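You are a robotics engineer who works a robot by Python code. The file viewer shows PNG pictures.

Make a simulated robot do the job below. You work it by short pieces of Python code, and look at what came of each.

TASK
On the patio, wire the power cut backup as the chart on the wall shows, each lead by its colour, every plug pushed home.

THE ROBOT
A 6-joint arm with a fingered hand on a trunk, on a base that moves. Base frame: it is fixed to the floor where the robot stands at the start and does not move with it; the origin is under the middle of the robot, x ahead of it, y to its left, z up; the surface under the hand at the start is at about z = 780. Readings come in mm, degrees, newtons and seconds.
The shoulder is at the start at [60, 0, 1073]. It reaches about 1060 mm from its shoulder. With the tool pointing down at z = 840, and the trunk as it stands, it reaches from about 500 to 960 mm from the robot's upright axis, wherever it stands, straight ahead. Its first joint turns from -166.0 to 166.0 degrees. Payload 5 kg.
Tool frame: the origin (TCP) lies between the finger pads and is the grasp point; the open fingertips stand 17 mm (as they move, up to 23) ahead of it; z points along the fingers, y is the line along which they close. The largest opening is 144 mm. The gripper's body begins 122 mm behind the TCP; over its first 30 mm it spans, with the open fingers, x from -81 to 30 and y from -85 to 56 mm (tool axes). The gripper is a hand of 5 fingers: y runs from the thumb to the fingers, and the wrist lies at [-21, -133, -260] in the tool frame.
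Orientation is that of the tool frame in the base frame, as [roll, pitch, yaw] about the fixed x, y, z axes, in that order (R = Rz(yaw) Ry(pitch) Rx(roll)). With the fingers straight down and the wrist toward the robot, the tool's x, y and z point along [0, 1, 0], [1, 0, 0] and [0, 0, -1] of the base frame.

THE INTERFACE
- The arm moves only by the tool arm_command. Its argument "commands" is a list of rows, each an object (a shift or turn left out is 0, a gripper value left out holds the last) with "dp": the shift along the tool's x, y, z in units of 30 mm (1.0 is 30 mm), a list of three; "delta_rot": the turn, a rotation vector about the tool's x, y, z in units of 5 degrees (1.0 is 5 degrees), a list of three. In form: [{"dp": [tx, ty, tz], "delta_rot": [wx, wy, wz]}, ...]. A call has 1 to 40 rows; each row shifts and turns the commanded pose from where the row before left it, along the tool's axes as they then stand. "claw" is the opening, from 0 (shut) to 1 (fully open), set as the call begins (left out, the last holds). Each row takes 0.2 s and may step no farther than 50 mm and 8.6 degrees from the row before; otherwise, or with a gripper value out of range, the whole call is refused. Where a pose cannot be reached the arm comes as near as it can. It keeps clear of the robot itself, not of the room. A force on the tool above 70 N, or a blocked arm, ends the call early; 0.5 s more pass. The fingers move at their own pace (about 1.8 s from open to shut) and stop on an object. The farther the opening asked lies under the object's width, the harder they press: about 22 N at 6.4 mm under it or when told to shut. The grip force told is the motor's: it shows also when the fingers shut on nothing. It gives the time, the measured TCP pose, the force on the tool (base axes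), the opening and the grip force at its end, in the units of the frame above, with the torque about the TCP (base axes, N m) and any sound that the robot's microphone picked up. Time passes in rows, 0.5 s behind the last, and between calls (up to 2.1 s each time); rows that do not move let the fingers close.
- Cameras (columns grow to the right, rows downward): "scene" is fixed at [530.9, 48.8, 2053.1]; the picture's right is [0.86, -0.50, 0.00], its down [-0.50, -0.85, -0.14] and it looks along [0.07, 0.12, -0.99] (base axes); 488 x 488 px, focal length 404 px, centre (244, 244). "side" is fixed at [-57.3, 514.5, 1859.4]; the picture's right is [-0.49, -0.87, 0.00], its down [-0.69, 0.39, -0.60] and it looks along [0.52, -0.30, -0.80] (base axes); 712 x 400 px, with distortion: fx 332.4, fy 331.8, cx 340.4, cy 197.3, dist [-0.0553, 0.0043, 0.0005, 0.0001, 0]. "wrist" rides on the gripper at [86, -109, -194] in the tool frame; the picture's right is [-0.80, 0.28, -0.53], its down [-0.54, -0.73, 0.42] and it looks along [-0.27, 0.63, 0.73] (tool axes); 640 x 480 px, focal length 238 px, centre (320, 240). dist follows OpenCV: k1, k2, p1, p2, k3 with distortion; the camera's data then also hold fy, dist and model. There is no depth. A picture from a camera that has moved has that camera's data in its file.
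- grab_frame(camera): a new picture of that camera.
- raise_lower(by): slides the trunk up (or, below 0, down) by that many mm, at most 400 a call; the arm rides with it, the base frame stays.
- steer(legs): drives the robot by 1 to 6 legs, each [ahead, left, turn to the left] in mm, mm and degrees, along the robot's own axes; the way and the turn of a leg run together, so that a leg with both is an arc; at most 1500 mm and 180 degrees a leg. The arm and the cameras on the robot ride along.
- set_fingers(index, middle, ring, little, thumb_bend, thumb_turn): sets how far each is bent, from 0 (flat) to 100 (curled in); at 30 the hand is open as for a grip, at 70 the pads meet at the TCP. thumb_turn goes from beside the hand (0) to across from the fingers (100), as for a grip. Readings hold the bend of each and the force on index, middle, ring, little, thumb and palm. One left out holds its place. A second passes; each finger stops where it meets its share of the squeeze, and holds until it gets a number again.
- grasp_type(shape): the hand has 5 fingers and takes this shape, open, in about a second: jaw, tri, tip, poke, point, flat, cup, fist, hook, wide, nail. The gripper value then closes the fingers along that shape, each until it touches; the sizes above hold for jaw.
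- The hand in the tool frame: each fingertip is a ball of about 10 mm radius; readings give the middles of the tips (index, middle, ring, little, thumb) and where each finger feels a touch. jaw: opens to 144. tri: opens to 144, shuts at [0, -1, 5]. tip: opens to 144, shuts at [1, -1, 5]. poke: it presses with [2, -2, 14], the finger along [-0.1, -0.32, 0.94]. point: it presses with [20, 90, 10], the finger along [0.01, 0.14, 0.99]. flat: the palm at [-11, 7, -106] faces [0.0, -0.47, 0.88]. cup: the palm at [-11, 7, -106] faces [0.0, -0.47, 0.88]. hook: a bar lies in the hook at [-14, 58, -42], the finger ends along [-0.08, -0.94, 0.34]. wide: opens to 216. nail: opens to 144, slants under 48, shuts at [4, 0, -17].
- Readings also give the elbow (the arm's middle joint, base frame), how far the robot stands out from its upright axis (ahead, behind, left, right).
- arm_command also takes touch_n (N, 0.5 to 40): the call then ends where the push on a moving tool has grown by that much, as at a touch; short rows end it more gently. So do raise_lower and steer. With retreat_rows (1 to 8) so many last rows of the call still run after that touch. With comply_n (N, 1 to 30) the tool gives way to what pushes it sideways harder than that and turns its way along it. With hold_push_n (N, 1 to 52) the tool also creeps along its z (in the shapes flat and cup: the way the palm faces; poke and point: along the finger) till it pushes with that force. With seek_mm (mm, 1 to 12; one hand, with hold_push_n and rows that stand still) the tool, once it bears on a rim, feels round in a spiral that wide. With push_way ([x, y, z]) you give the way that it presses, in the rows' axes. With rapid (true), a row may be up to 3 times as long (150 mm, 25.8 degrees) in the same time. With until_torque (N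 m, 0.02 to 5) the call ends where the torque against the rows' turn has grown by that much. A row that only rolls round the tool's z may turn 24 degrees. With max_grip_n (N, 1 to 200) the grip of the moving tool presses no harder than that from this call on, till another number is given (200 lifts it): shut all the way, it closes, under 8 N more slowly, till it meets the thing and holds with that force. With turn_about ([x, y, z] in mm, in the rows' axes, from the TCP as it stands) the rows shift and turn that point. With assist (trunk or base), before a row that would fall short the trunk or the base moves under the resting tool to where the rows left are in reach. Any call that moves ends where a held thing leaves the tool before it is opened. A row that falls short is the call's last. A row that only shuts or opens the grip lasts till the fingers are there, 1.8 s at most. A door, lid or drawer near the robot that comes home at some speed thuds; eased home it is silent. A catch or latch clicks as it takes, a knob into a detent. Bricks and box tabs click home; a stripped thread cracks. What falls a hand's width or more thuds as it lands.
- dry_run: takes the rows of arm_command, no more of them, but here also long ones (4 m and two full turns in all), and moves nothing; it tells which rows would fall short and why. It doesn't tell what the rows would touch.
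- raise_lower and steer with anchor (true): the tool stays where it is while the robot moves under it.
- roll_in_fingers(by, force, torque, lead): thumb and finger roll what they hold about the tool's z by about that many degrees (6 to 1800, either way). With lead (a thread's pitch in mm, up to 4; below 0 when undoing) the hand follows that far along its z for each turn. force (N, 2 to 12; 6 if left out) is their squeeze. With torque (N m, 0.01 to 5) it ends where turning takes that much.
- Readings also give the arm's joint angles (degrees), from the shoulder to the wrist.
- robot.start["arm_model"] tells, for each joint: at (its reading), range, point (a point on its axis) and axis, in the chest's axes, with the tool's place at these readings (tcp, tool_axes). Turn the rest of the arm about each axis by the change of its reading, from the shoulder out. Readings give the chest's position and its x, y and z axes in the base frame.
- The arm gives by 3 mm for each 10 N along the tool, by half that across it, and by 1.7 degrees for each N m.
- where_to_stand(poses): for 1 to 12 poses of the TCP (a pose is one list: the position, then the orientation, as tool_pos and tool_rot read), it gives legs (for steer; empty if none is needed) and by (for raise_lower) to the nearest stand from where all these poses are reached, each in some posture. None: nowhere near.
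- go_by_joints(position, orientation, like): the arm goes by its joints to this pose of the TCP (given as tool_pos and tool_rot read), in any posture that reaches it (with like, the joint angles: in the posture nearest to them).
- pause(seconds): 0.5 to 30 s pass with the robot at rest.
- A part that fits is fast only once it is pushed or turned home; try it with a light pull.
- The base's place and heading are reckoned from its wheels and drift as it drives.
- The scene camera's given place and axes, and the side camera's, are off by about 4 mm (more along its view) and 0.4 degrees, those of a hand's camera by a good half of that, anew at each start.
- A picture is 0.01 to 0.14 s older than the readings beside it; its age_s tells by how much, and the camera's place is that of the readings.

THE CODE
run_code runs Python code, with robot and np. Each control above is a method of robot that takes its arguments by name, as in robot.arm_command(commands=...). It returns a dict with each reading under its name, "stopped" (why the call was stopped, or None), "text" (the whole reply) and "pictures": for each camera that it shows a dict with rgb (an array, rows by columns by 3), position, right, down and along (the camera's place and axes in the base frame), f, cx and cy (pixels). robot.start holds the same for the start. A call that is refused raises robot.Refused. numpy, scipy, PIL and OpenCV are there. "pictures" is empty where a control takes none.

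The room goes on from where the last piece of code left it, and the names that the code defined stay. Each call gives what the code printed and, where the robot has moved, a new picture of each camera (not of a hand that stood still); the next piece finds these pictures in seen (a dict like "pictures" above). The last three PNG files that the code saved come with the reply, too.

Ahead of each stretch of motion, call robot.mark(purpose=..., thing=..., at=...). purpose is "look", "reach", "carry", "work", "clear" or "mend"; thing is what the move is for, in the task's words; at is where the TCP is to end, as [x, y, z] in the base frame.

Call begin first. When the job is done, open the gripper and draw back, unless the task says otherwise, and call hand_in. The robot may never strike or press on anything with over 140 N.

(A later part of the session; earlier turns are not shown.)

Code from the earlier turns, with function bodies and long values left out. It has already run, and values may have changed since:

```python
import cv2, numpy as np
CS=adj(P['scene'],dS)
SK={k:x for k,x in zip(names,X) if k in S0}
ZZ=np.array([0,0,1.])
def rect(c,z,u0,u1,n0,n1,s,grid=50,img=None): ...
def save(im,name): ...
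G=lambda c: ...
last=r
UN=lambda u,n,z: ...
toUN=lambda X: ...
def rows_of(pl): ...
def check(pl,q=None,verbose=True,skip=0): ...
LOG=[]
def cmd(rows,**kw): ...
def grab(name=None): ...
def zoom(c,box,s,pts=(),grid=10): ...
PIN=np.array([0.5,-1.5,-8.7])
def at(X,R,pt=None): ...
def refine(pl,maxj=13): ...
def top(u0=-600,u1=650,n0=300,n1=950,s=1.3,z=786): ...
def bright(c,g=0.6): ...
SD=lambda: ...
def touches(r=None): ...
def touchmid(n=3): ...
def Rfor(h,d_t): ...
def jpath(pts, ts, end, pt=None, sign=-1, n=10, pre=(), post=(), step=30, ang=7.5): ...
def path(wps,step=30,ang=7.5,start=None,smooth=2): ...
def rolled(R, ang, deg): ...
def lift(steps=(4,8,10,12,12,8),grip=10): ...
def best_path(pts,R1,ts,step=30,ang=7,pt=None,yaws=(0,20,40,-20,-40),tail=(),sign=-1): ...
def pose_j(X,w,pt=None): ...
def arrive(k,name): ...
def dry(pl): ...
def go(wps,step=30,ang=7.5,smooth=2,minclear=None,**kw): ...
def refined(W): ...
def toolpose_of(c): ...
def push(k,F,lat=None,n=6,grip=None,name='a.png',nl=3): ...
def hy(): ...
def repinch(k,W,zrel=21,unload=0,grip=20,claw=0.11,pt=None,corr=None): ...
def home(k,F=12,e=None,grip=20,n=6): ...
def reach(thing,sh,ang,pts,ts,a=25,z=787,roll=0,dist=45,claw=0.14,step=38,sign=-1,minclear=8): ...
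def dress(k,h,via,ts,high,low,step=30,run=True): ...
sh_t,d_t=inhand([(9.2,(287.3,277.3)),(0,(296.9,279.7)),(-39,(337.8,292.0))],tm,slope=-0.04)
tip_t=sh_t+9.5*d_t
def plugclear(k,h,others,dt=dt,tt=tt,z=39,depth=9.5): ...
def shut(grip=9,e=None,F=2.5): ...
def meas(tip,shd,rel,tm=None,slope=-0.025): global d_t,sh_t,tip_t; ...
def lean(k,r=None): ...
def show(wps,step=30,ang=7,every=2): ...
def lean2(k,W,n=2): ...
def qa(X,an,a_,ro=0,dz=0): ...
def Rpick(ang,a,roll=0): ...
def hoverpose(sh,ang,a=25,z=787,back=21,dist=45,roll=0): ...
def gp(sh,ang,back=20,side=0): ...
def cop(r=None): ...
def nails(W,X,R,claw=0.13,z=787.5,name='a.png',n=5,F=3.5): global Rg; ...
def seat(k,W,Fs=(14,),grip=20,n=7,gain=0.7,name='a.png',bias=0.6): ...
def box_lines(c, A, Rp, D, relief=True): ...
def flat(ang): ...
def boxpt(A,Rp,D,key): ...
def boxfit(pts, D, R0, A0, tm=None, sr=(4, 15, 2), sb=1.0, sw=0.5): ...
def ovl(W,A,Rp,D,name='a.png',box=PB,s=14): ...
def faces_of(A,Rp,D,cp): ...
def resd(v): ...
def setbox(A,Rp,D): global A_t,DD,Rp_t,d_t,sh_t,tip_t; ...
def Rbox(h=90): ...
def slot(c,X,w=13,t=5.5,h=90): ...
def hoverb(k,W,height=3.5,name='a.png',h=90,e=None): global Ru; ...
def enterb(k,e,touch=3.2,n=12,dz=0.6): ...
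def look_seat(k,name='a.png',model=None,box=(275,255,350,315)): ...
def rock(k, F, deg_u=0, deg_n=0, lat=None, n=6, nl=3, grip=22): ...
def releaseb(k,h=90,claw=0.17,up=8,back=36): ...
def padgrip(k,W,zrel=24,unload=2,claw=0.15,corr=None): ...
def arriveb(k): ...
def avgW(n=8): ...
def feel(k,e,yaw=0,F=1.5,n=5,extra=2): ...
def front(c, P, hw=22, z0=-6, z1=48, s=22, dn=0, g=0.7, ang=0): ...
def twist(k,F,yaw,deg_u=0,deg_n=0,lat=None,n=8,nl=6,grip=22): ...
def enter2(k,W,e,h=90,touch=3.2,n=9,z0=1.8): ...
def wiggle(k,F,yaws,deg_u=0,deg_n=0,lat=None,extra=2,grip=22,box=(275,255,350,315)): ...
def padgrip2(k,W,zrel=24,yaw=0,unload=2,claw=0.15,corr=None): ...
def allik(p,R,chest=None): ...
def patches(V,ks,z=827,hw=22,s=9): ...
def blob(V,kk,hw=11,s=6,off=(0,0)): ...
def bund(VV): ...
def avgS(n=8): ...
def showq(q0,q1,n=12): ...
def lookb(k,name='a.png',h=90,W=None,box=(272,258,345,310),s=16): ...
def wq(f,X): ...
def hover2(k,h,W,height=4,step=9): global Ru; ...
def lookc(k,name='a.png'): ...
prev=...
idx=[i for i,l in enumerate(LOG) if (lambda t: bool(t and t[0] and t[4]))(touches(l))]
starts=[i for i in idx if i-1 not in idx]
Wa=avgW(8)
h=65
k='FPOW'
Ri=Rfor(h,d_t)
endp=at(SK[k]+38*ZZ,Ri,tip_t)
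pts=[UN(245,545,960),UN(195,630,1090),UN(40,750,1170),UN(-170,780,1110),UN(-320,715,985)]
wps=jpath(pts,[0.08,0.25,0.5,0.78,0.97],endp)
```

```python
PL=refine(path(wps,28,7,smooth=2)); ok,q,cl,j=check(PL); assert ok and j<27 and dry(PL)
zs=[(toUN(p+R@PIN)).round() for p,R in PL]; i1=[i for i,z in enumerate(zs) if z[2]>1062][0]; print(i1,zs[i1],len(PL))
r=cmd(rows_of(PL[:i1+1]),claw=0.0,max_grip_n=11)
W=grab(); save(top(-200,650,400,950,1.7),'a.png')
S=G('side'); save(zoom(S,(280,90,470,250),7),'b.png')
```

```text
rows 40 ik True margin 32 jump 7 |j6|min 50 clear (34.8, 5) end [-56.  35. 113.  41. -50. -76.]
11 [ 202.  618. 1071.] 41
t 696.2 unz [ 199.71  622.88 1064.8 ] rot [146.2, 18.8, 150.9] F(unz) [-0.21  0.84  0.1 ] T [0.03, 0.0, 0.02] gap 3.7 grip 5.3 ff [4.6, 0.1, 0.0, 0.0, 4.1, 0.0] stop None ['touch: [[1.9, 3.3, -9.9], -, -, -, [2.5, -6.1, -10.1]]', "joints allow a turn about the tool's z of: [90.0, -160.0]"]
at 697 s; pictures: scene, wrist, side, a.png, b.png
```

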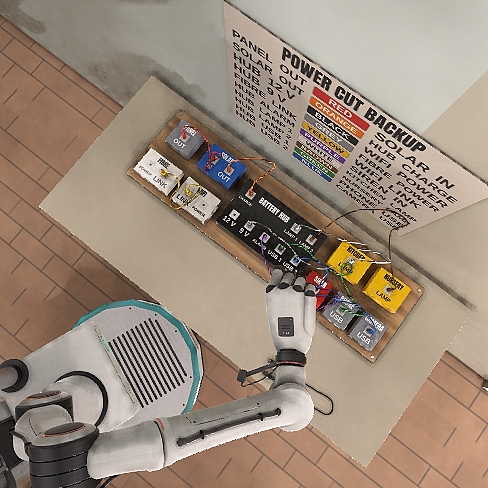

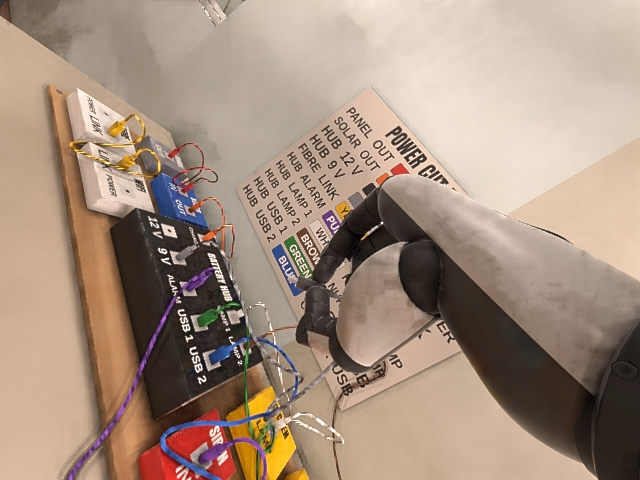

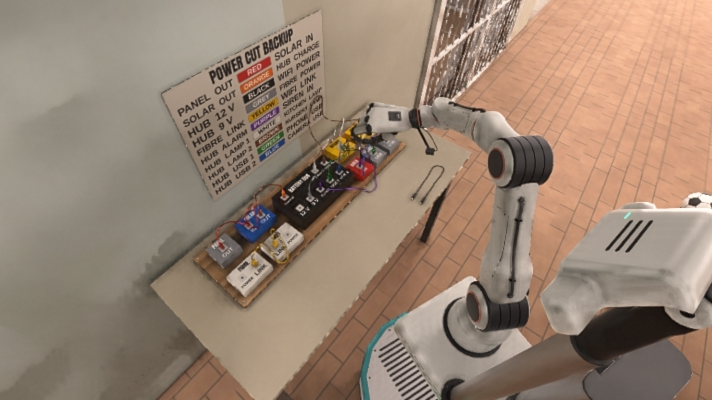

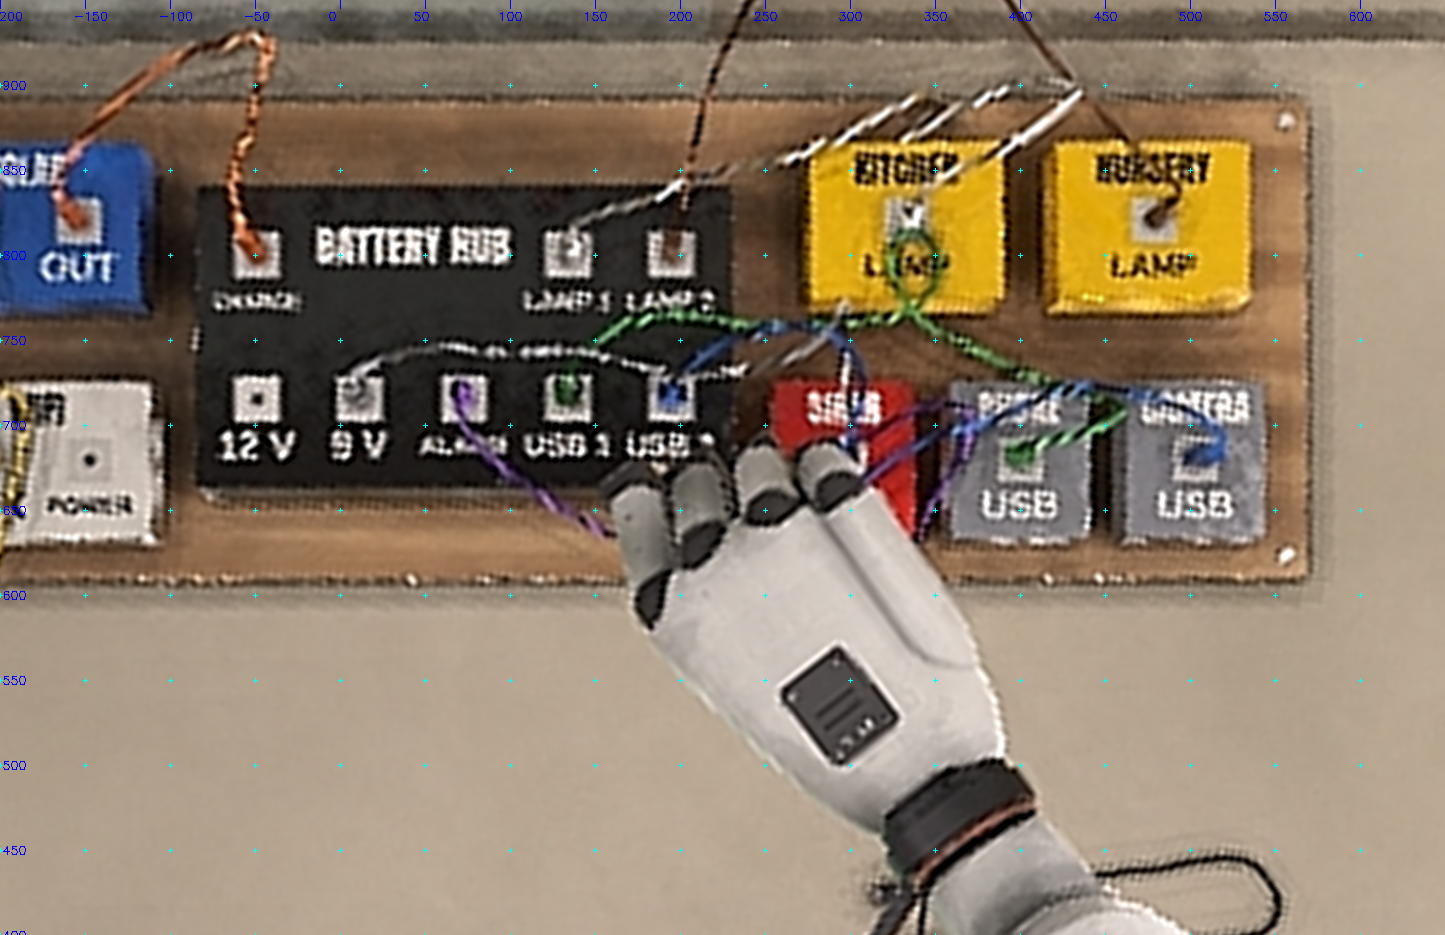

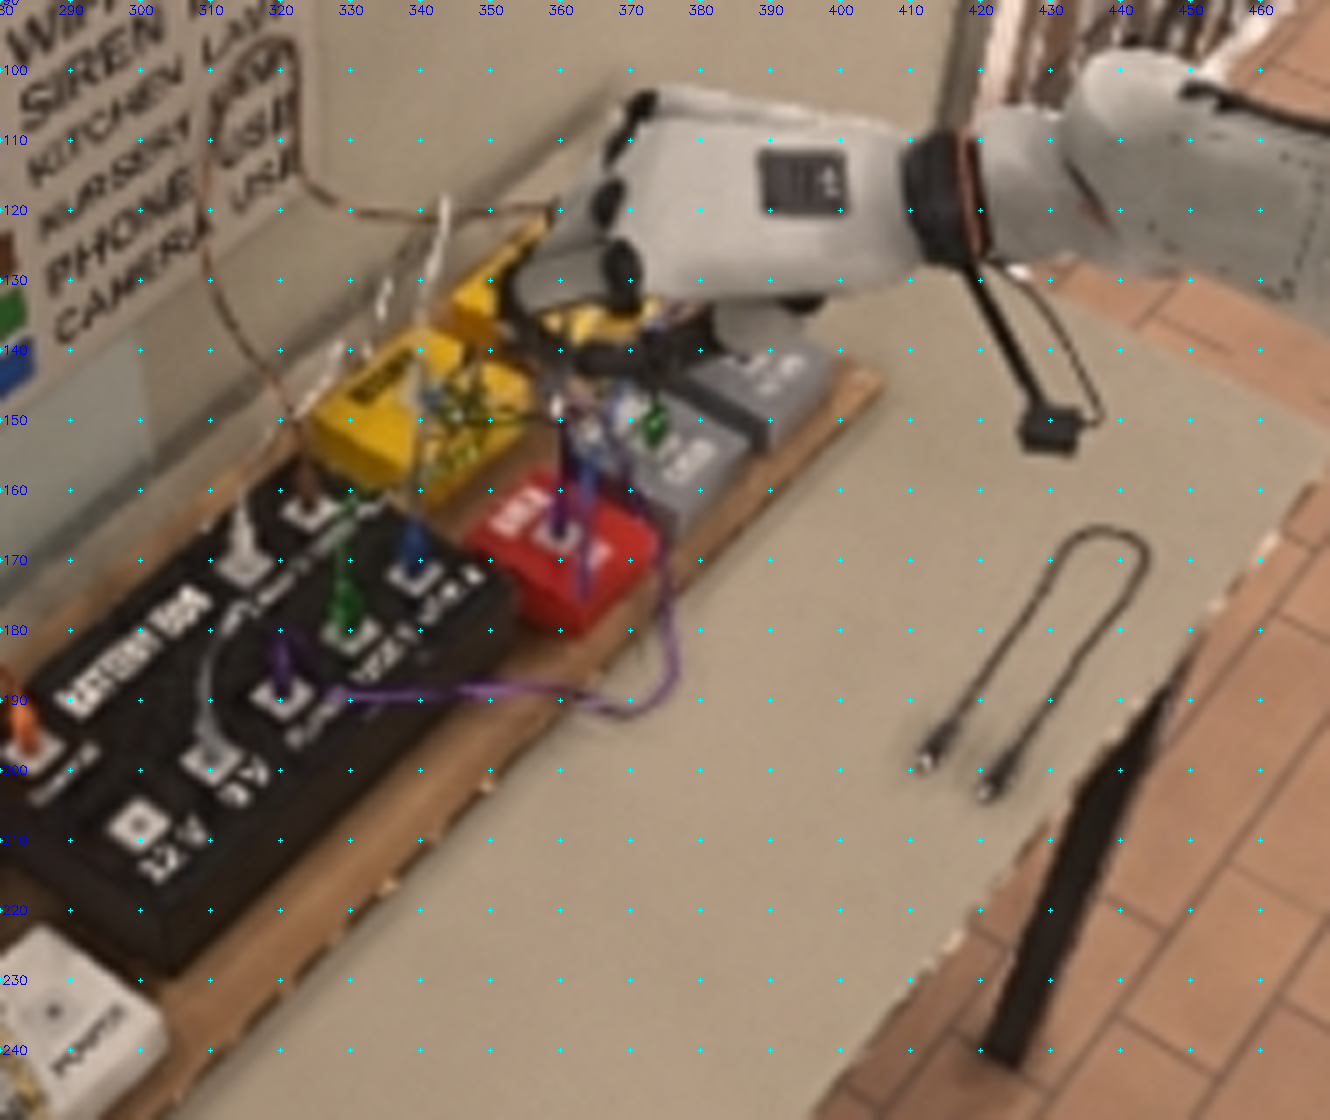

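```python
Wa=avgW(8); save(zoom(bright(Wa,.9),(160,230,380,470),5),'a.png')
Sa=dict(G('side')); Sa['rgb']=np.mean([G('side')['rgb'] for i in range(10)],0).astype(np.uint8); save(zoom(Sa,(300,120,390,205),14),'b.png')
save(rect(CS,900,0,450,560,860,3.2,img=avgS(10),grid=0),'c.png')
```

```text
at 697 s; pictures: a.png, b.png, c.png
```

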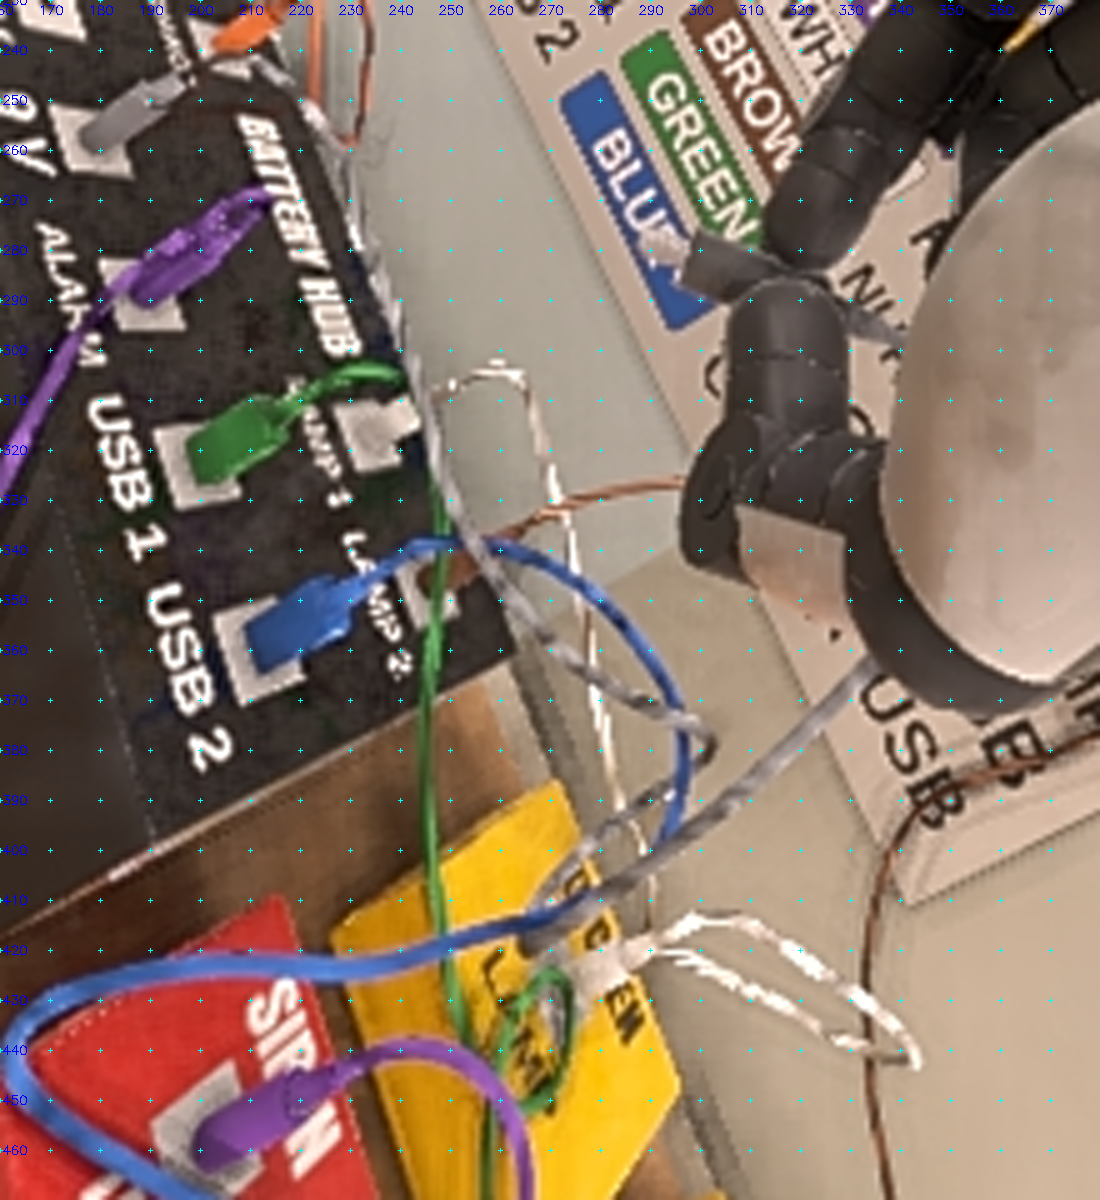

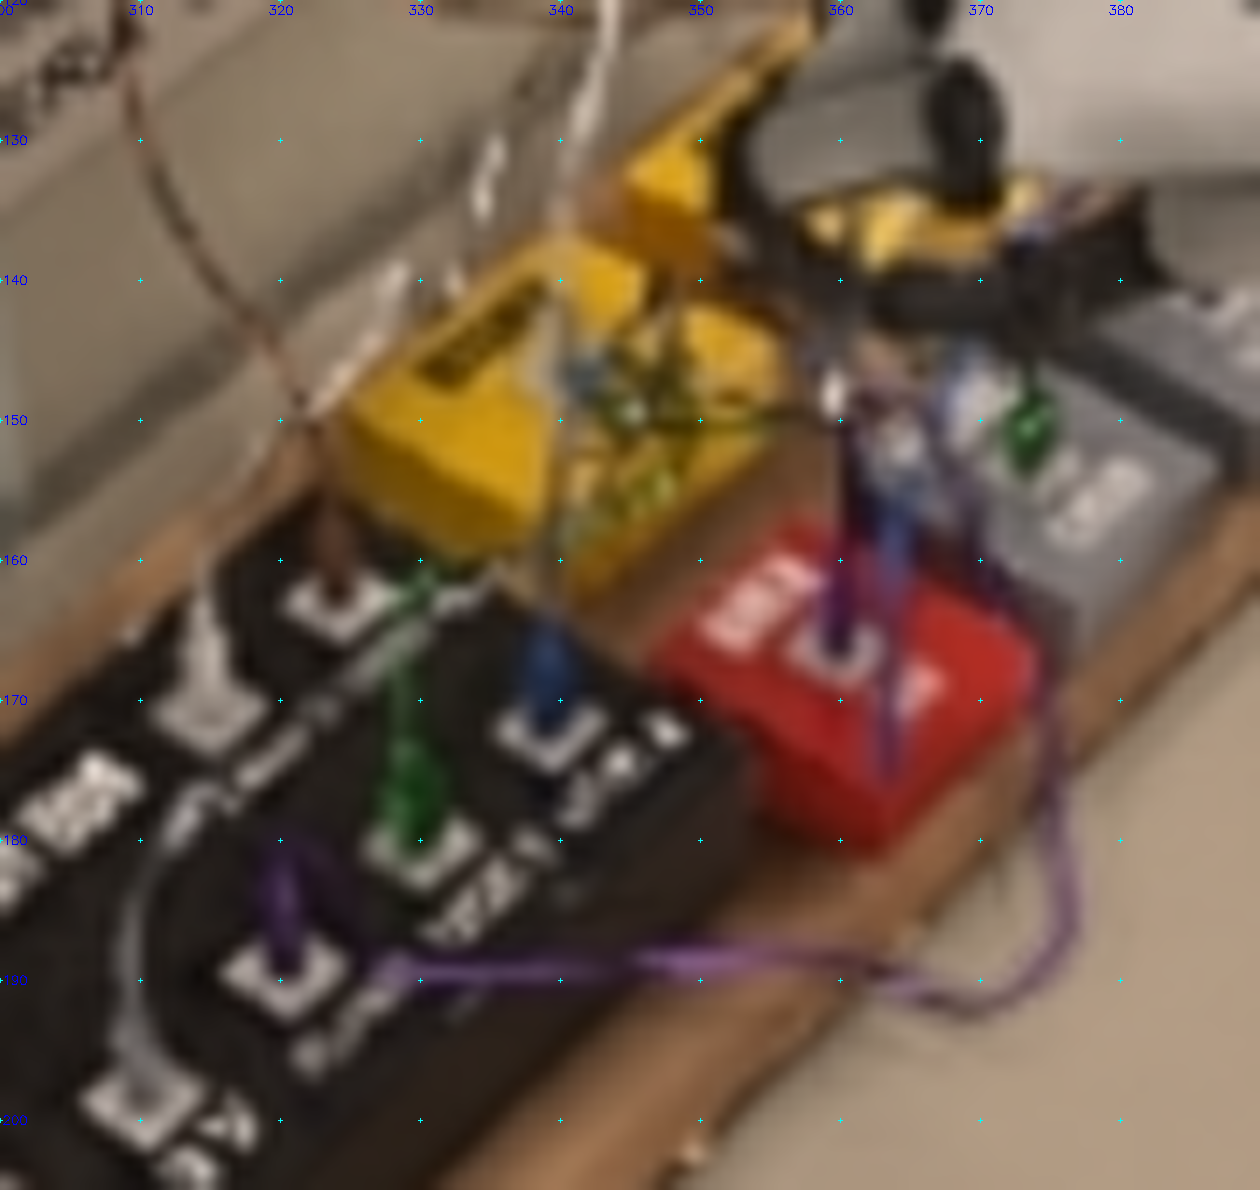

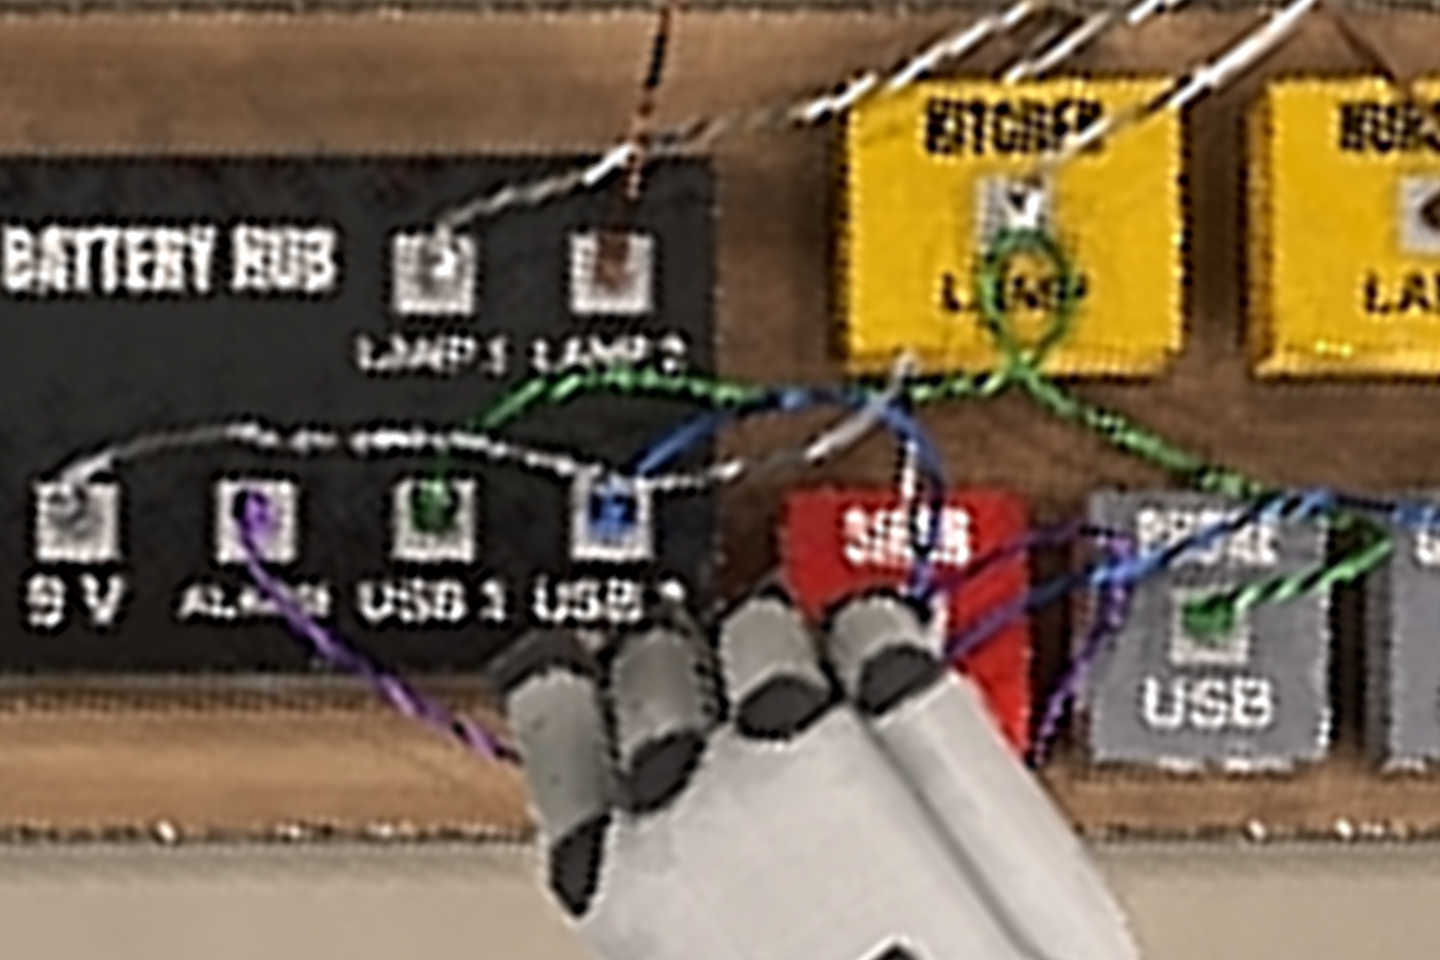

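```python
Wa=avgW(12); save(zoom(bright(Wa,.9),(245,355,325,435),14),'a.png')
```

```text
at 697 s; pictures: a.png
```

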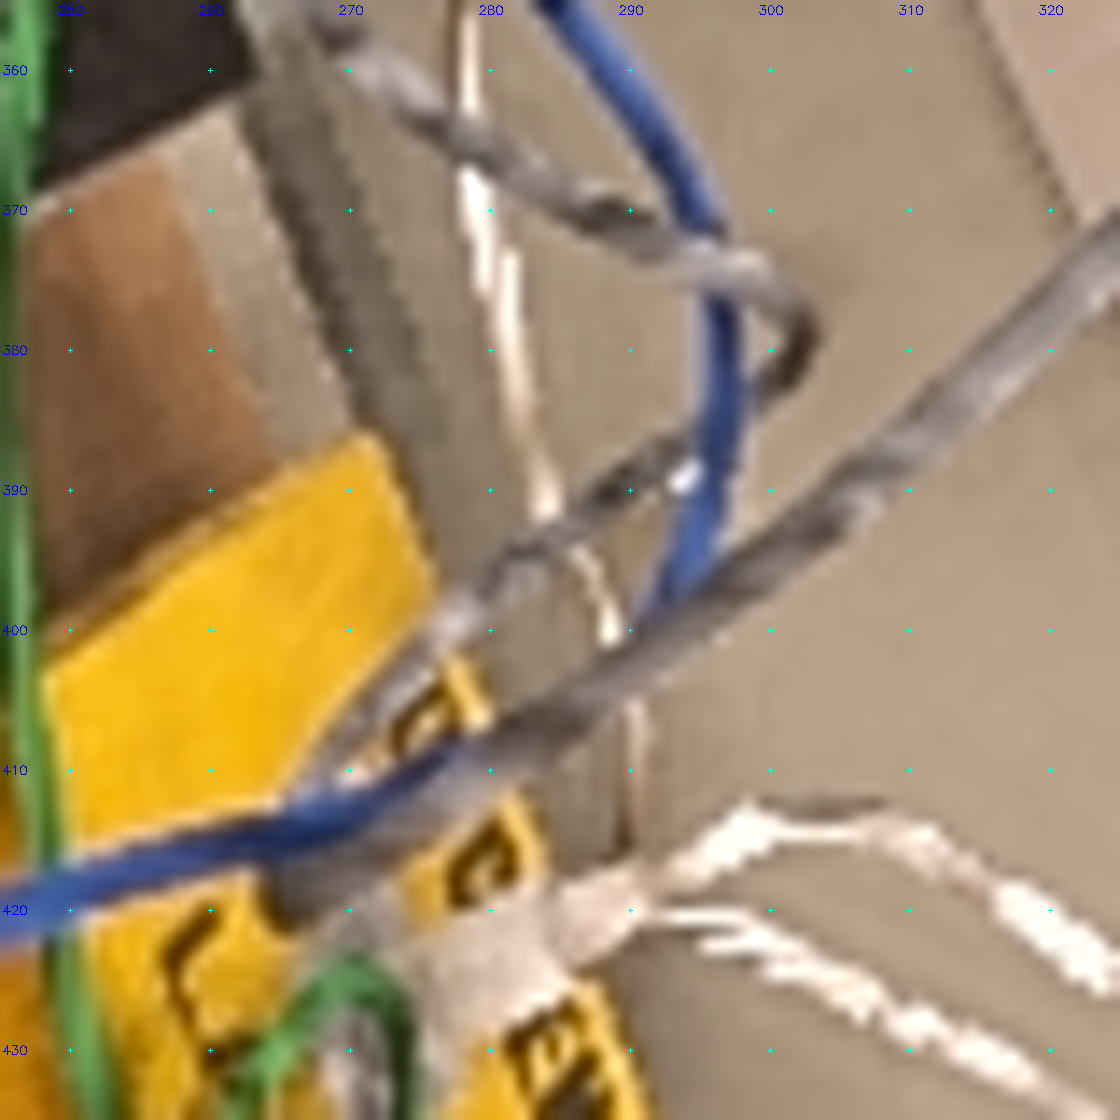

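```python
pts=[UN(205,690,1170),UN(150,745,1230),UN(0,775,1225),UN(-190,780,1125),UN(-320,715,985)]
wps=jpath(pts,[0.14,0.28,0.48,0.75,0.97],endp)
PL=refine(path(wps,28,7,smooth=2)); ok,q,cl,j=check(PL); assert ok and j<27 and cl[0]>15 and dry(PL)
zs=[(toUN(p+R@PIN)).round() for p,R in PL]; i1=[i for i,z in enumerate(zs) if z[0]<140][0]; print(i1,zs[i1],len(PL))
r=cmd(rows_of(PL[:i1+1]),claw=0.0,max_grip_n=11)
W=grab(); save(top(-200,650,400,950,1.7),'a.png')
Wa=avgW(6); save(zoom(bright(Wa,.9),(40,200,400,480),3.5),'b.png')
```

```text
rows 34 ik True margin 33 jump 6 |j6|min 50 clear (34.8, 5) end [-56.  35. 113.  41. -50. -76.]
10 [ 123.  750. 1229.] 35
t 699.0 unz [ 123.92  758.76 1228.9 ] rot [112.9, 46.7, 122.5] F(unz) [ 0.15 -0.71 -0.3 ] T [0.03, -0.01, 0.03] gap 3.2 grip 4.8 ff [8.4, 0.1, 0.0, 0.0, 8.2, 0.0] stop None ['touch: [[1.9, 4.3, -9.5], -, -, -, [-0.8, -7.0, -8.5]]', "joints allow a turn about the tool's z of: [190.0, -130.0]"]
at 699 s; pictures: scene, wrist, side, a.png, b.png
```

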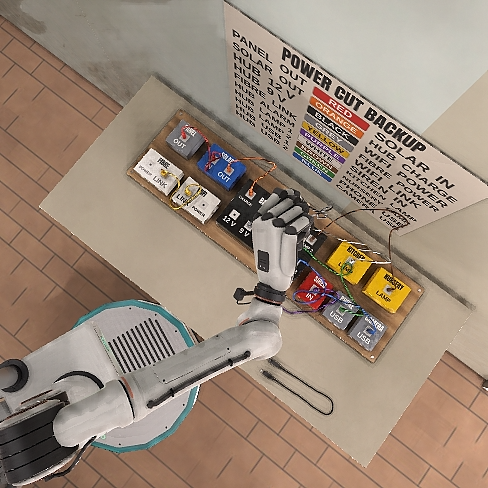

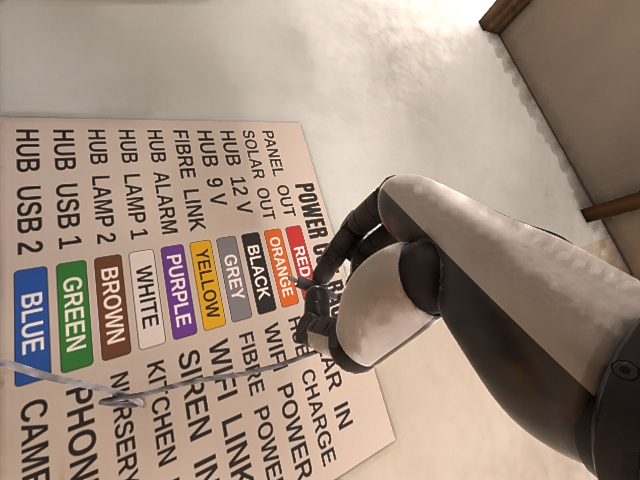

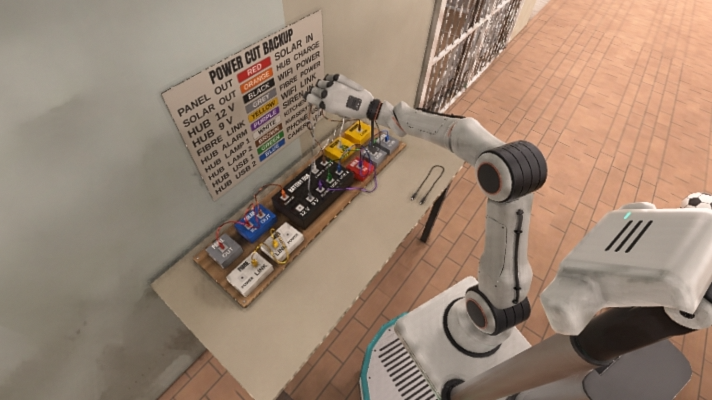

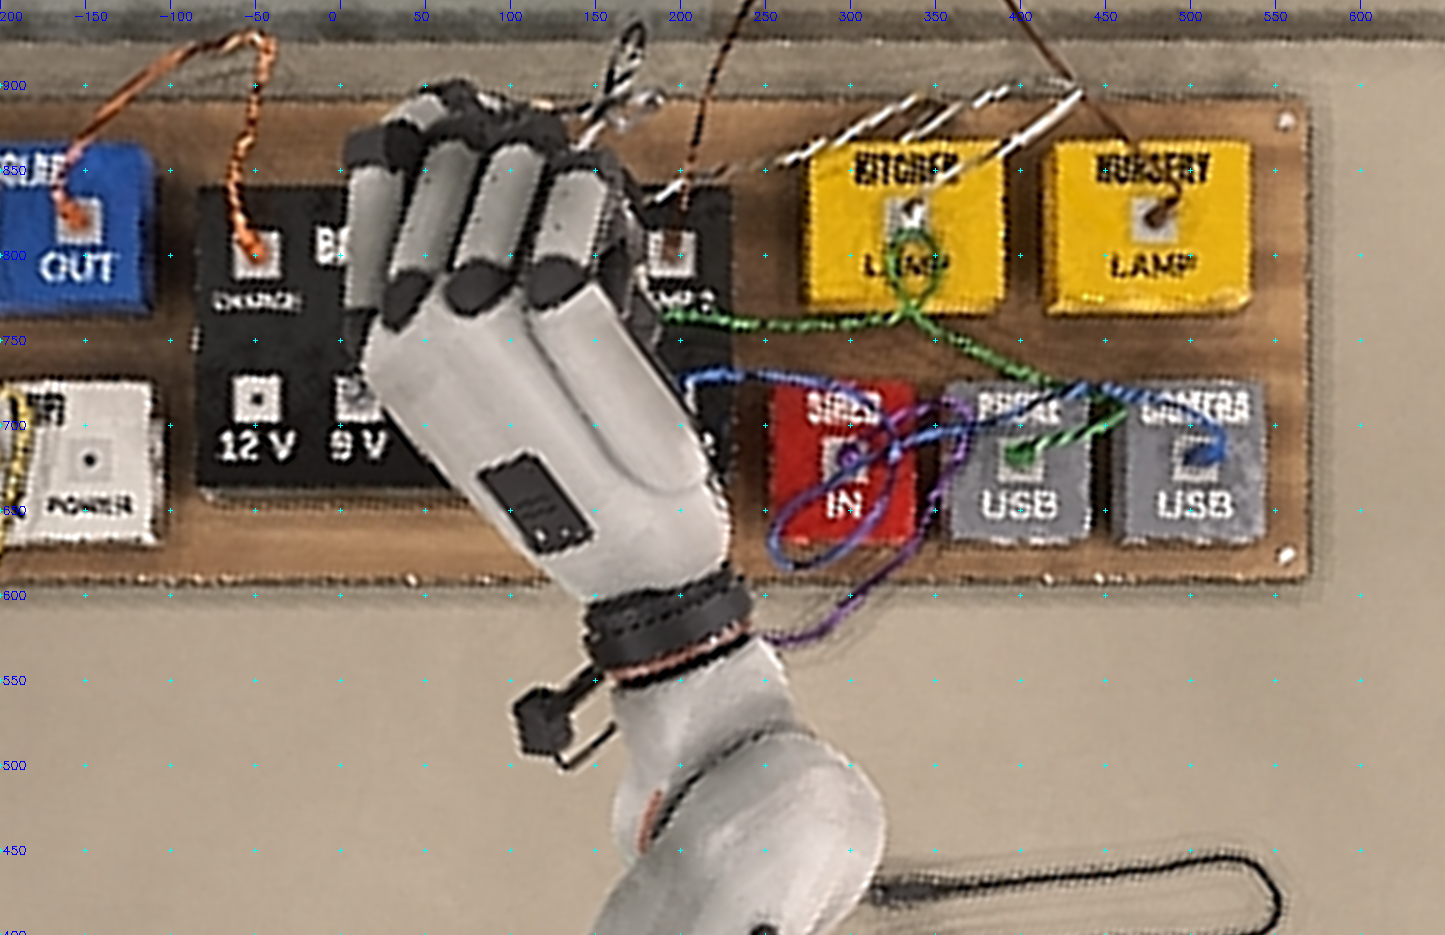

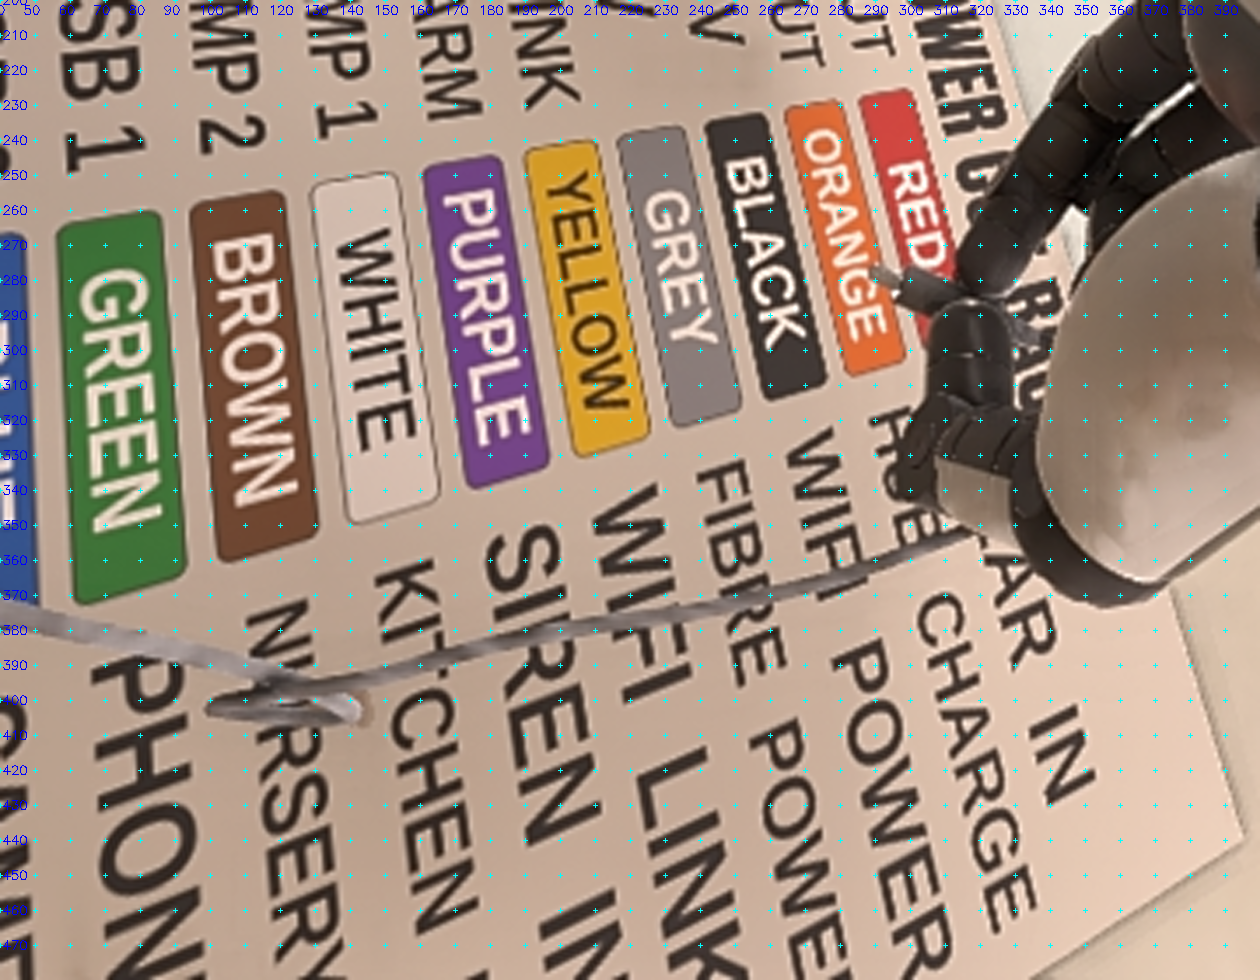

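```python
r=cmd(rows_of(PL[i1:]),claw=0.0,max_grip_n=11)
W=arrive(k,k); Wa=avgW(8); print(blob(Wa,k,hw=8))
save(zoom(bright(Wa,.8),(278,260,348,308),20),'a.png')
```

```text
t 705.2 unz [-348.58  686.96  896.4 ] rot [175.2, 66.5, 172.6] F(unz) [-0.76  0.52  0.5 ] T [-0.01, 0.01, 0.02] gap 4.0 grip 4.7 ff [4.5, 0.0, 0.0, 0.1, 4.0, 0.1] stop None ['touch: [[2.1, 4.2, -10.6], -, -, -, [1.6, -6.2, -9.2]]', "joints allow a turn about the tool's z of: [210.0, -20.0]"]
(array([247.31, 264.93]), array([0.6, 2. ]), 35)
at 705 s; pictures: scene, wrist, side, b.png, c.png, a.png
```

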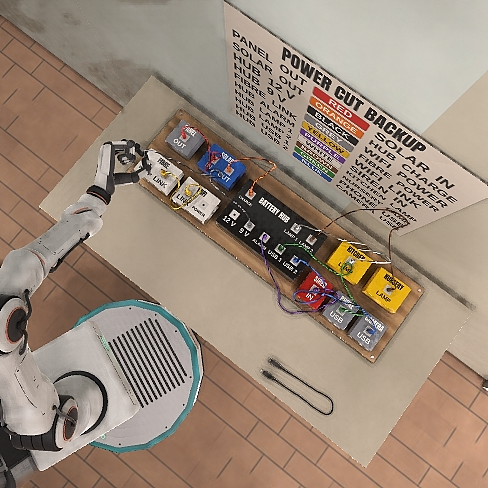

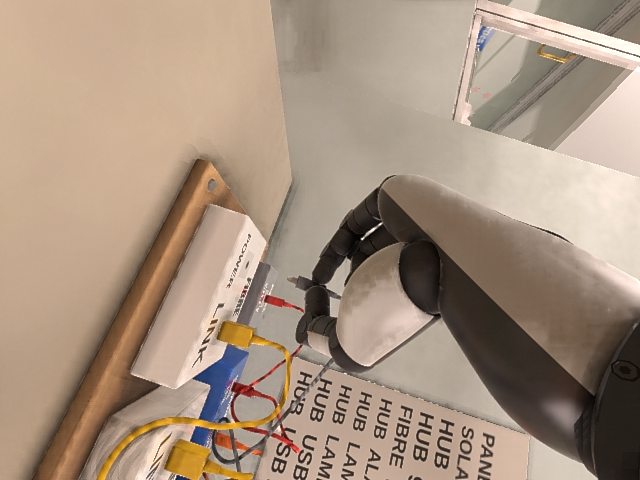

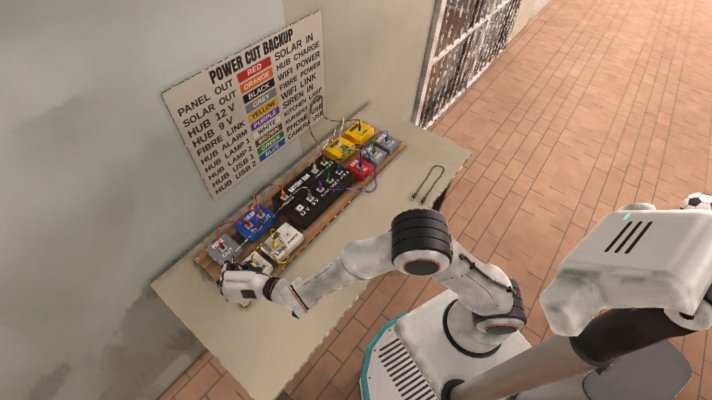

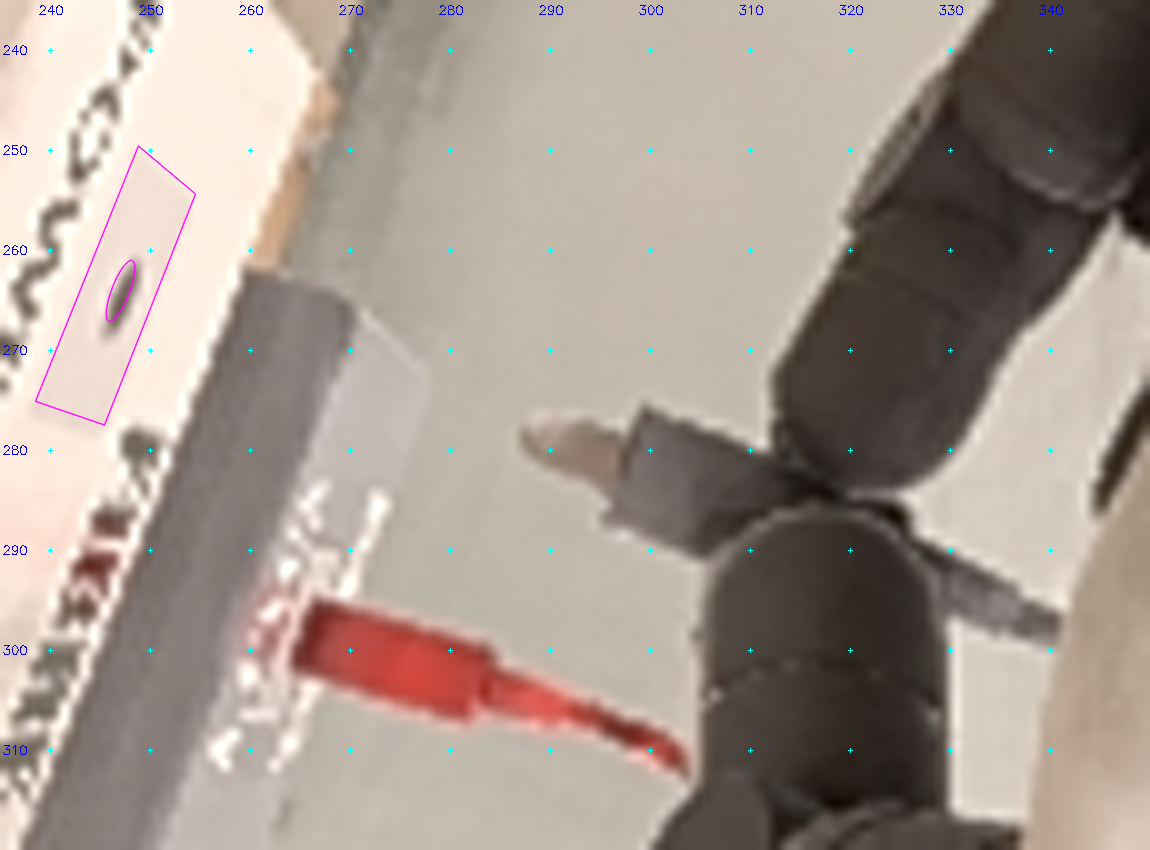

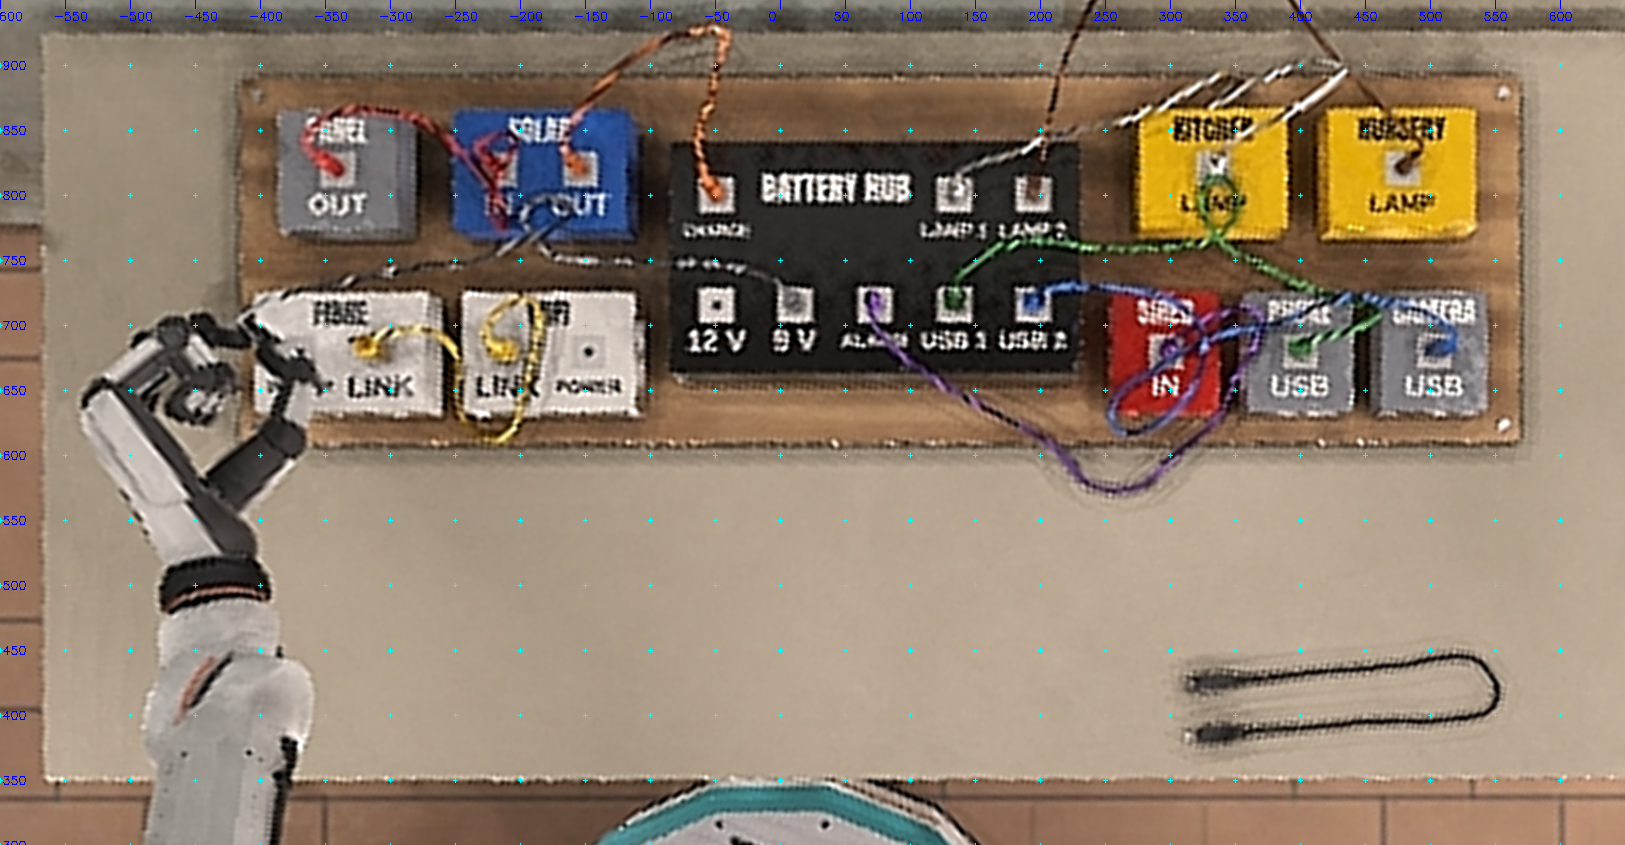

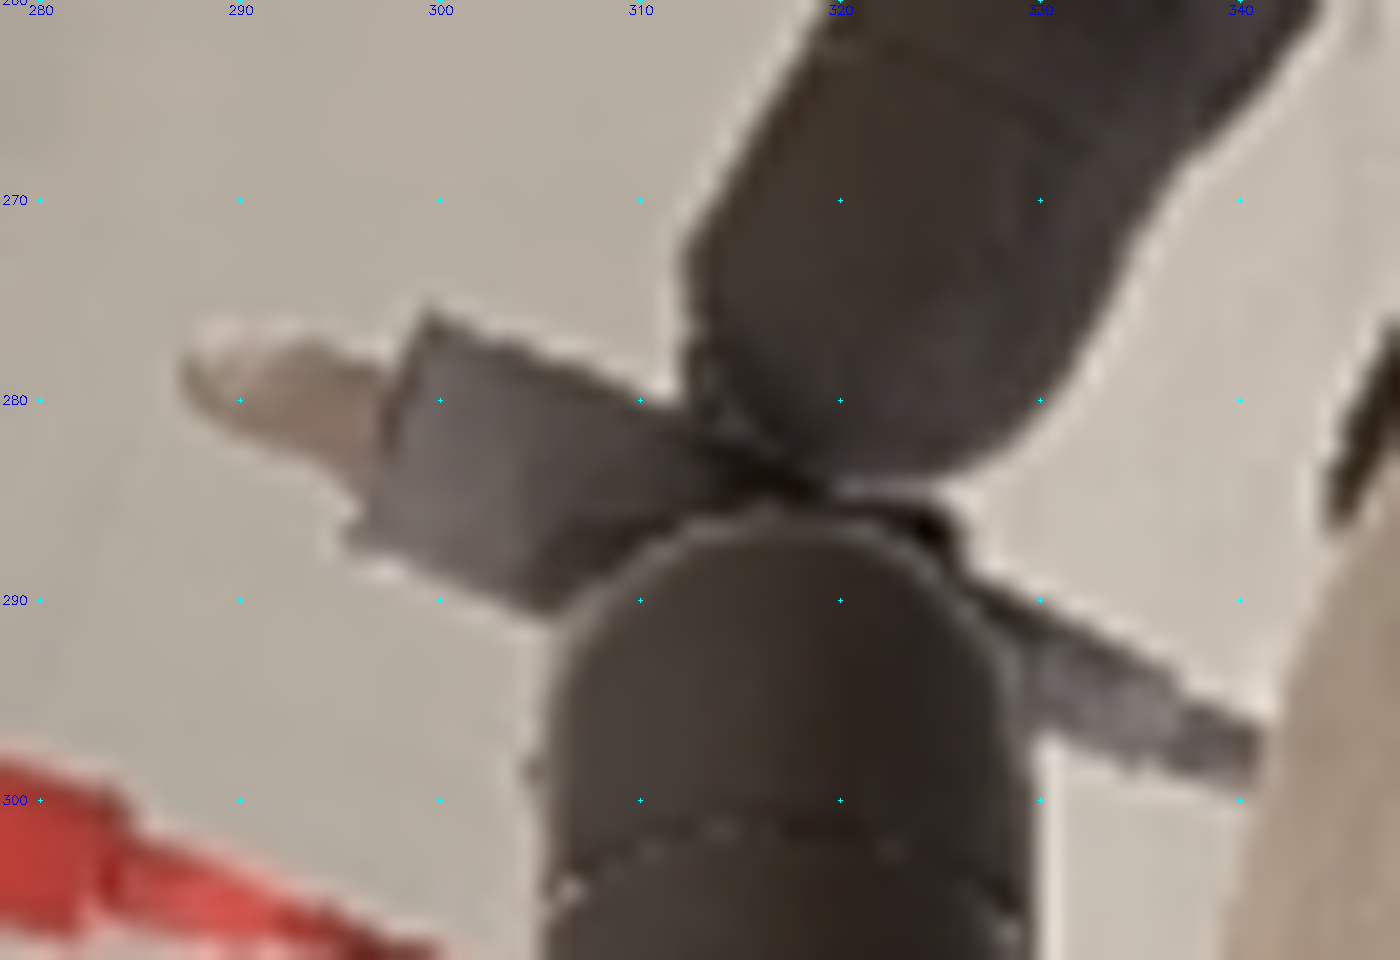

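```python
print(toUN(SK['FPOW']),toUN(SK['FLINK']))
SK[k]=SK[k]+UN(0.4,1.0,0)
meas((287.5,278.5),(297.5,281.8),(337.0,296.3),touchmid(3))
W=hover2(k,h,W)
```

```text
[-352.58  673.92  827.27] [-292.98  674.05  826.74]
in hand [21.13 -2.04 -2.48 21.01 -0.02] grip at -20.9 res [ 1.74  0.24 -0.23  0.29 -1.42 -0.82  0.66  0.35  0.12]
rows 6 ik True margin 34 jump 2 |j6|min 50 clear (18.8, 5) end [-57.  41. 112.  42. -57. -73.]
t 706.7 unz [-349.17  685.47  857.7 ] rot [177.5, 68.9, 174.2] F(unz) [-0.26  0.43 -1.3 ] T [0.02, -0.02, -0.04] gap 4.0 grip 4.8 ff [4.5, 0.0, 0.0, 0.0, 4.1, 0.1] stop None ['touch: [[3.0, 4.4, -10.5], -, -, -, [1.7, -7.6, -9.0]]', "joints allow a turn about the tool's z of: [300.0, -30.0]"]
tip-hole [0.58 0.2  1.98] [ 0.01 -0.   -1.  ] view [-10. 228. -18.]
at 707 s; pictures: scene, wrist, side, b.png, a.png
```

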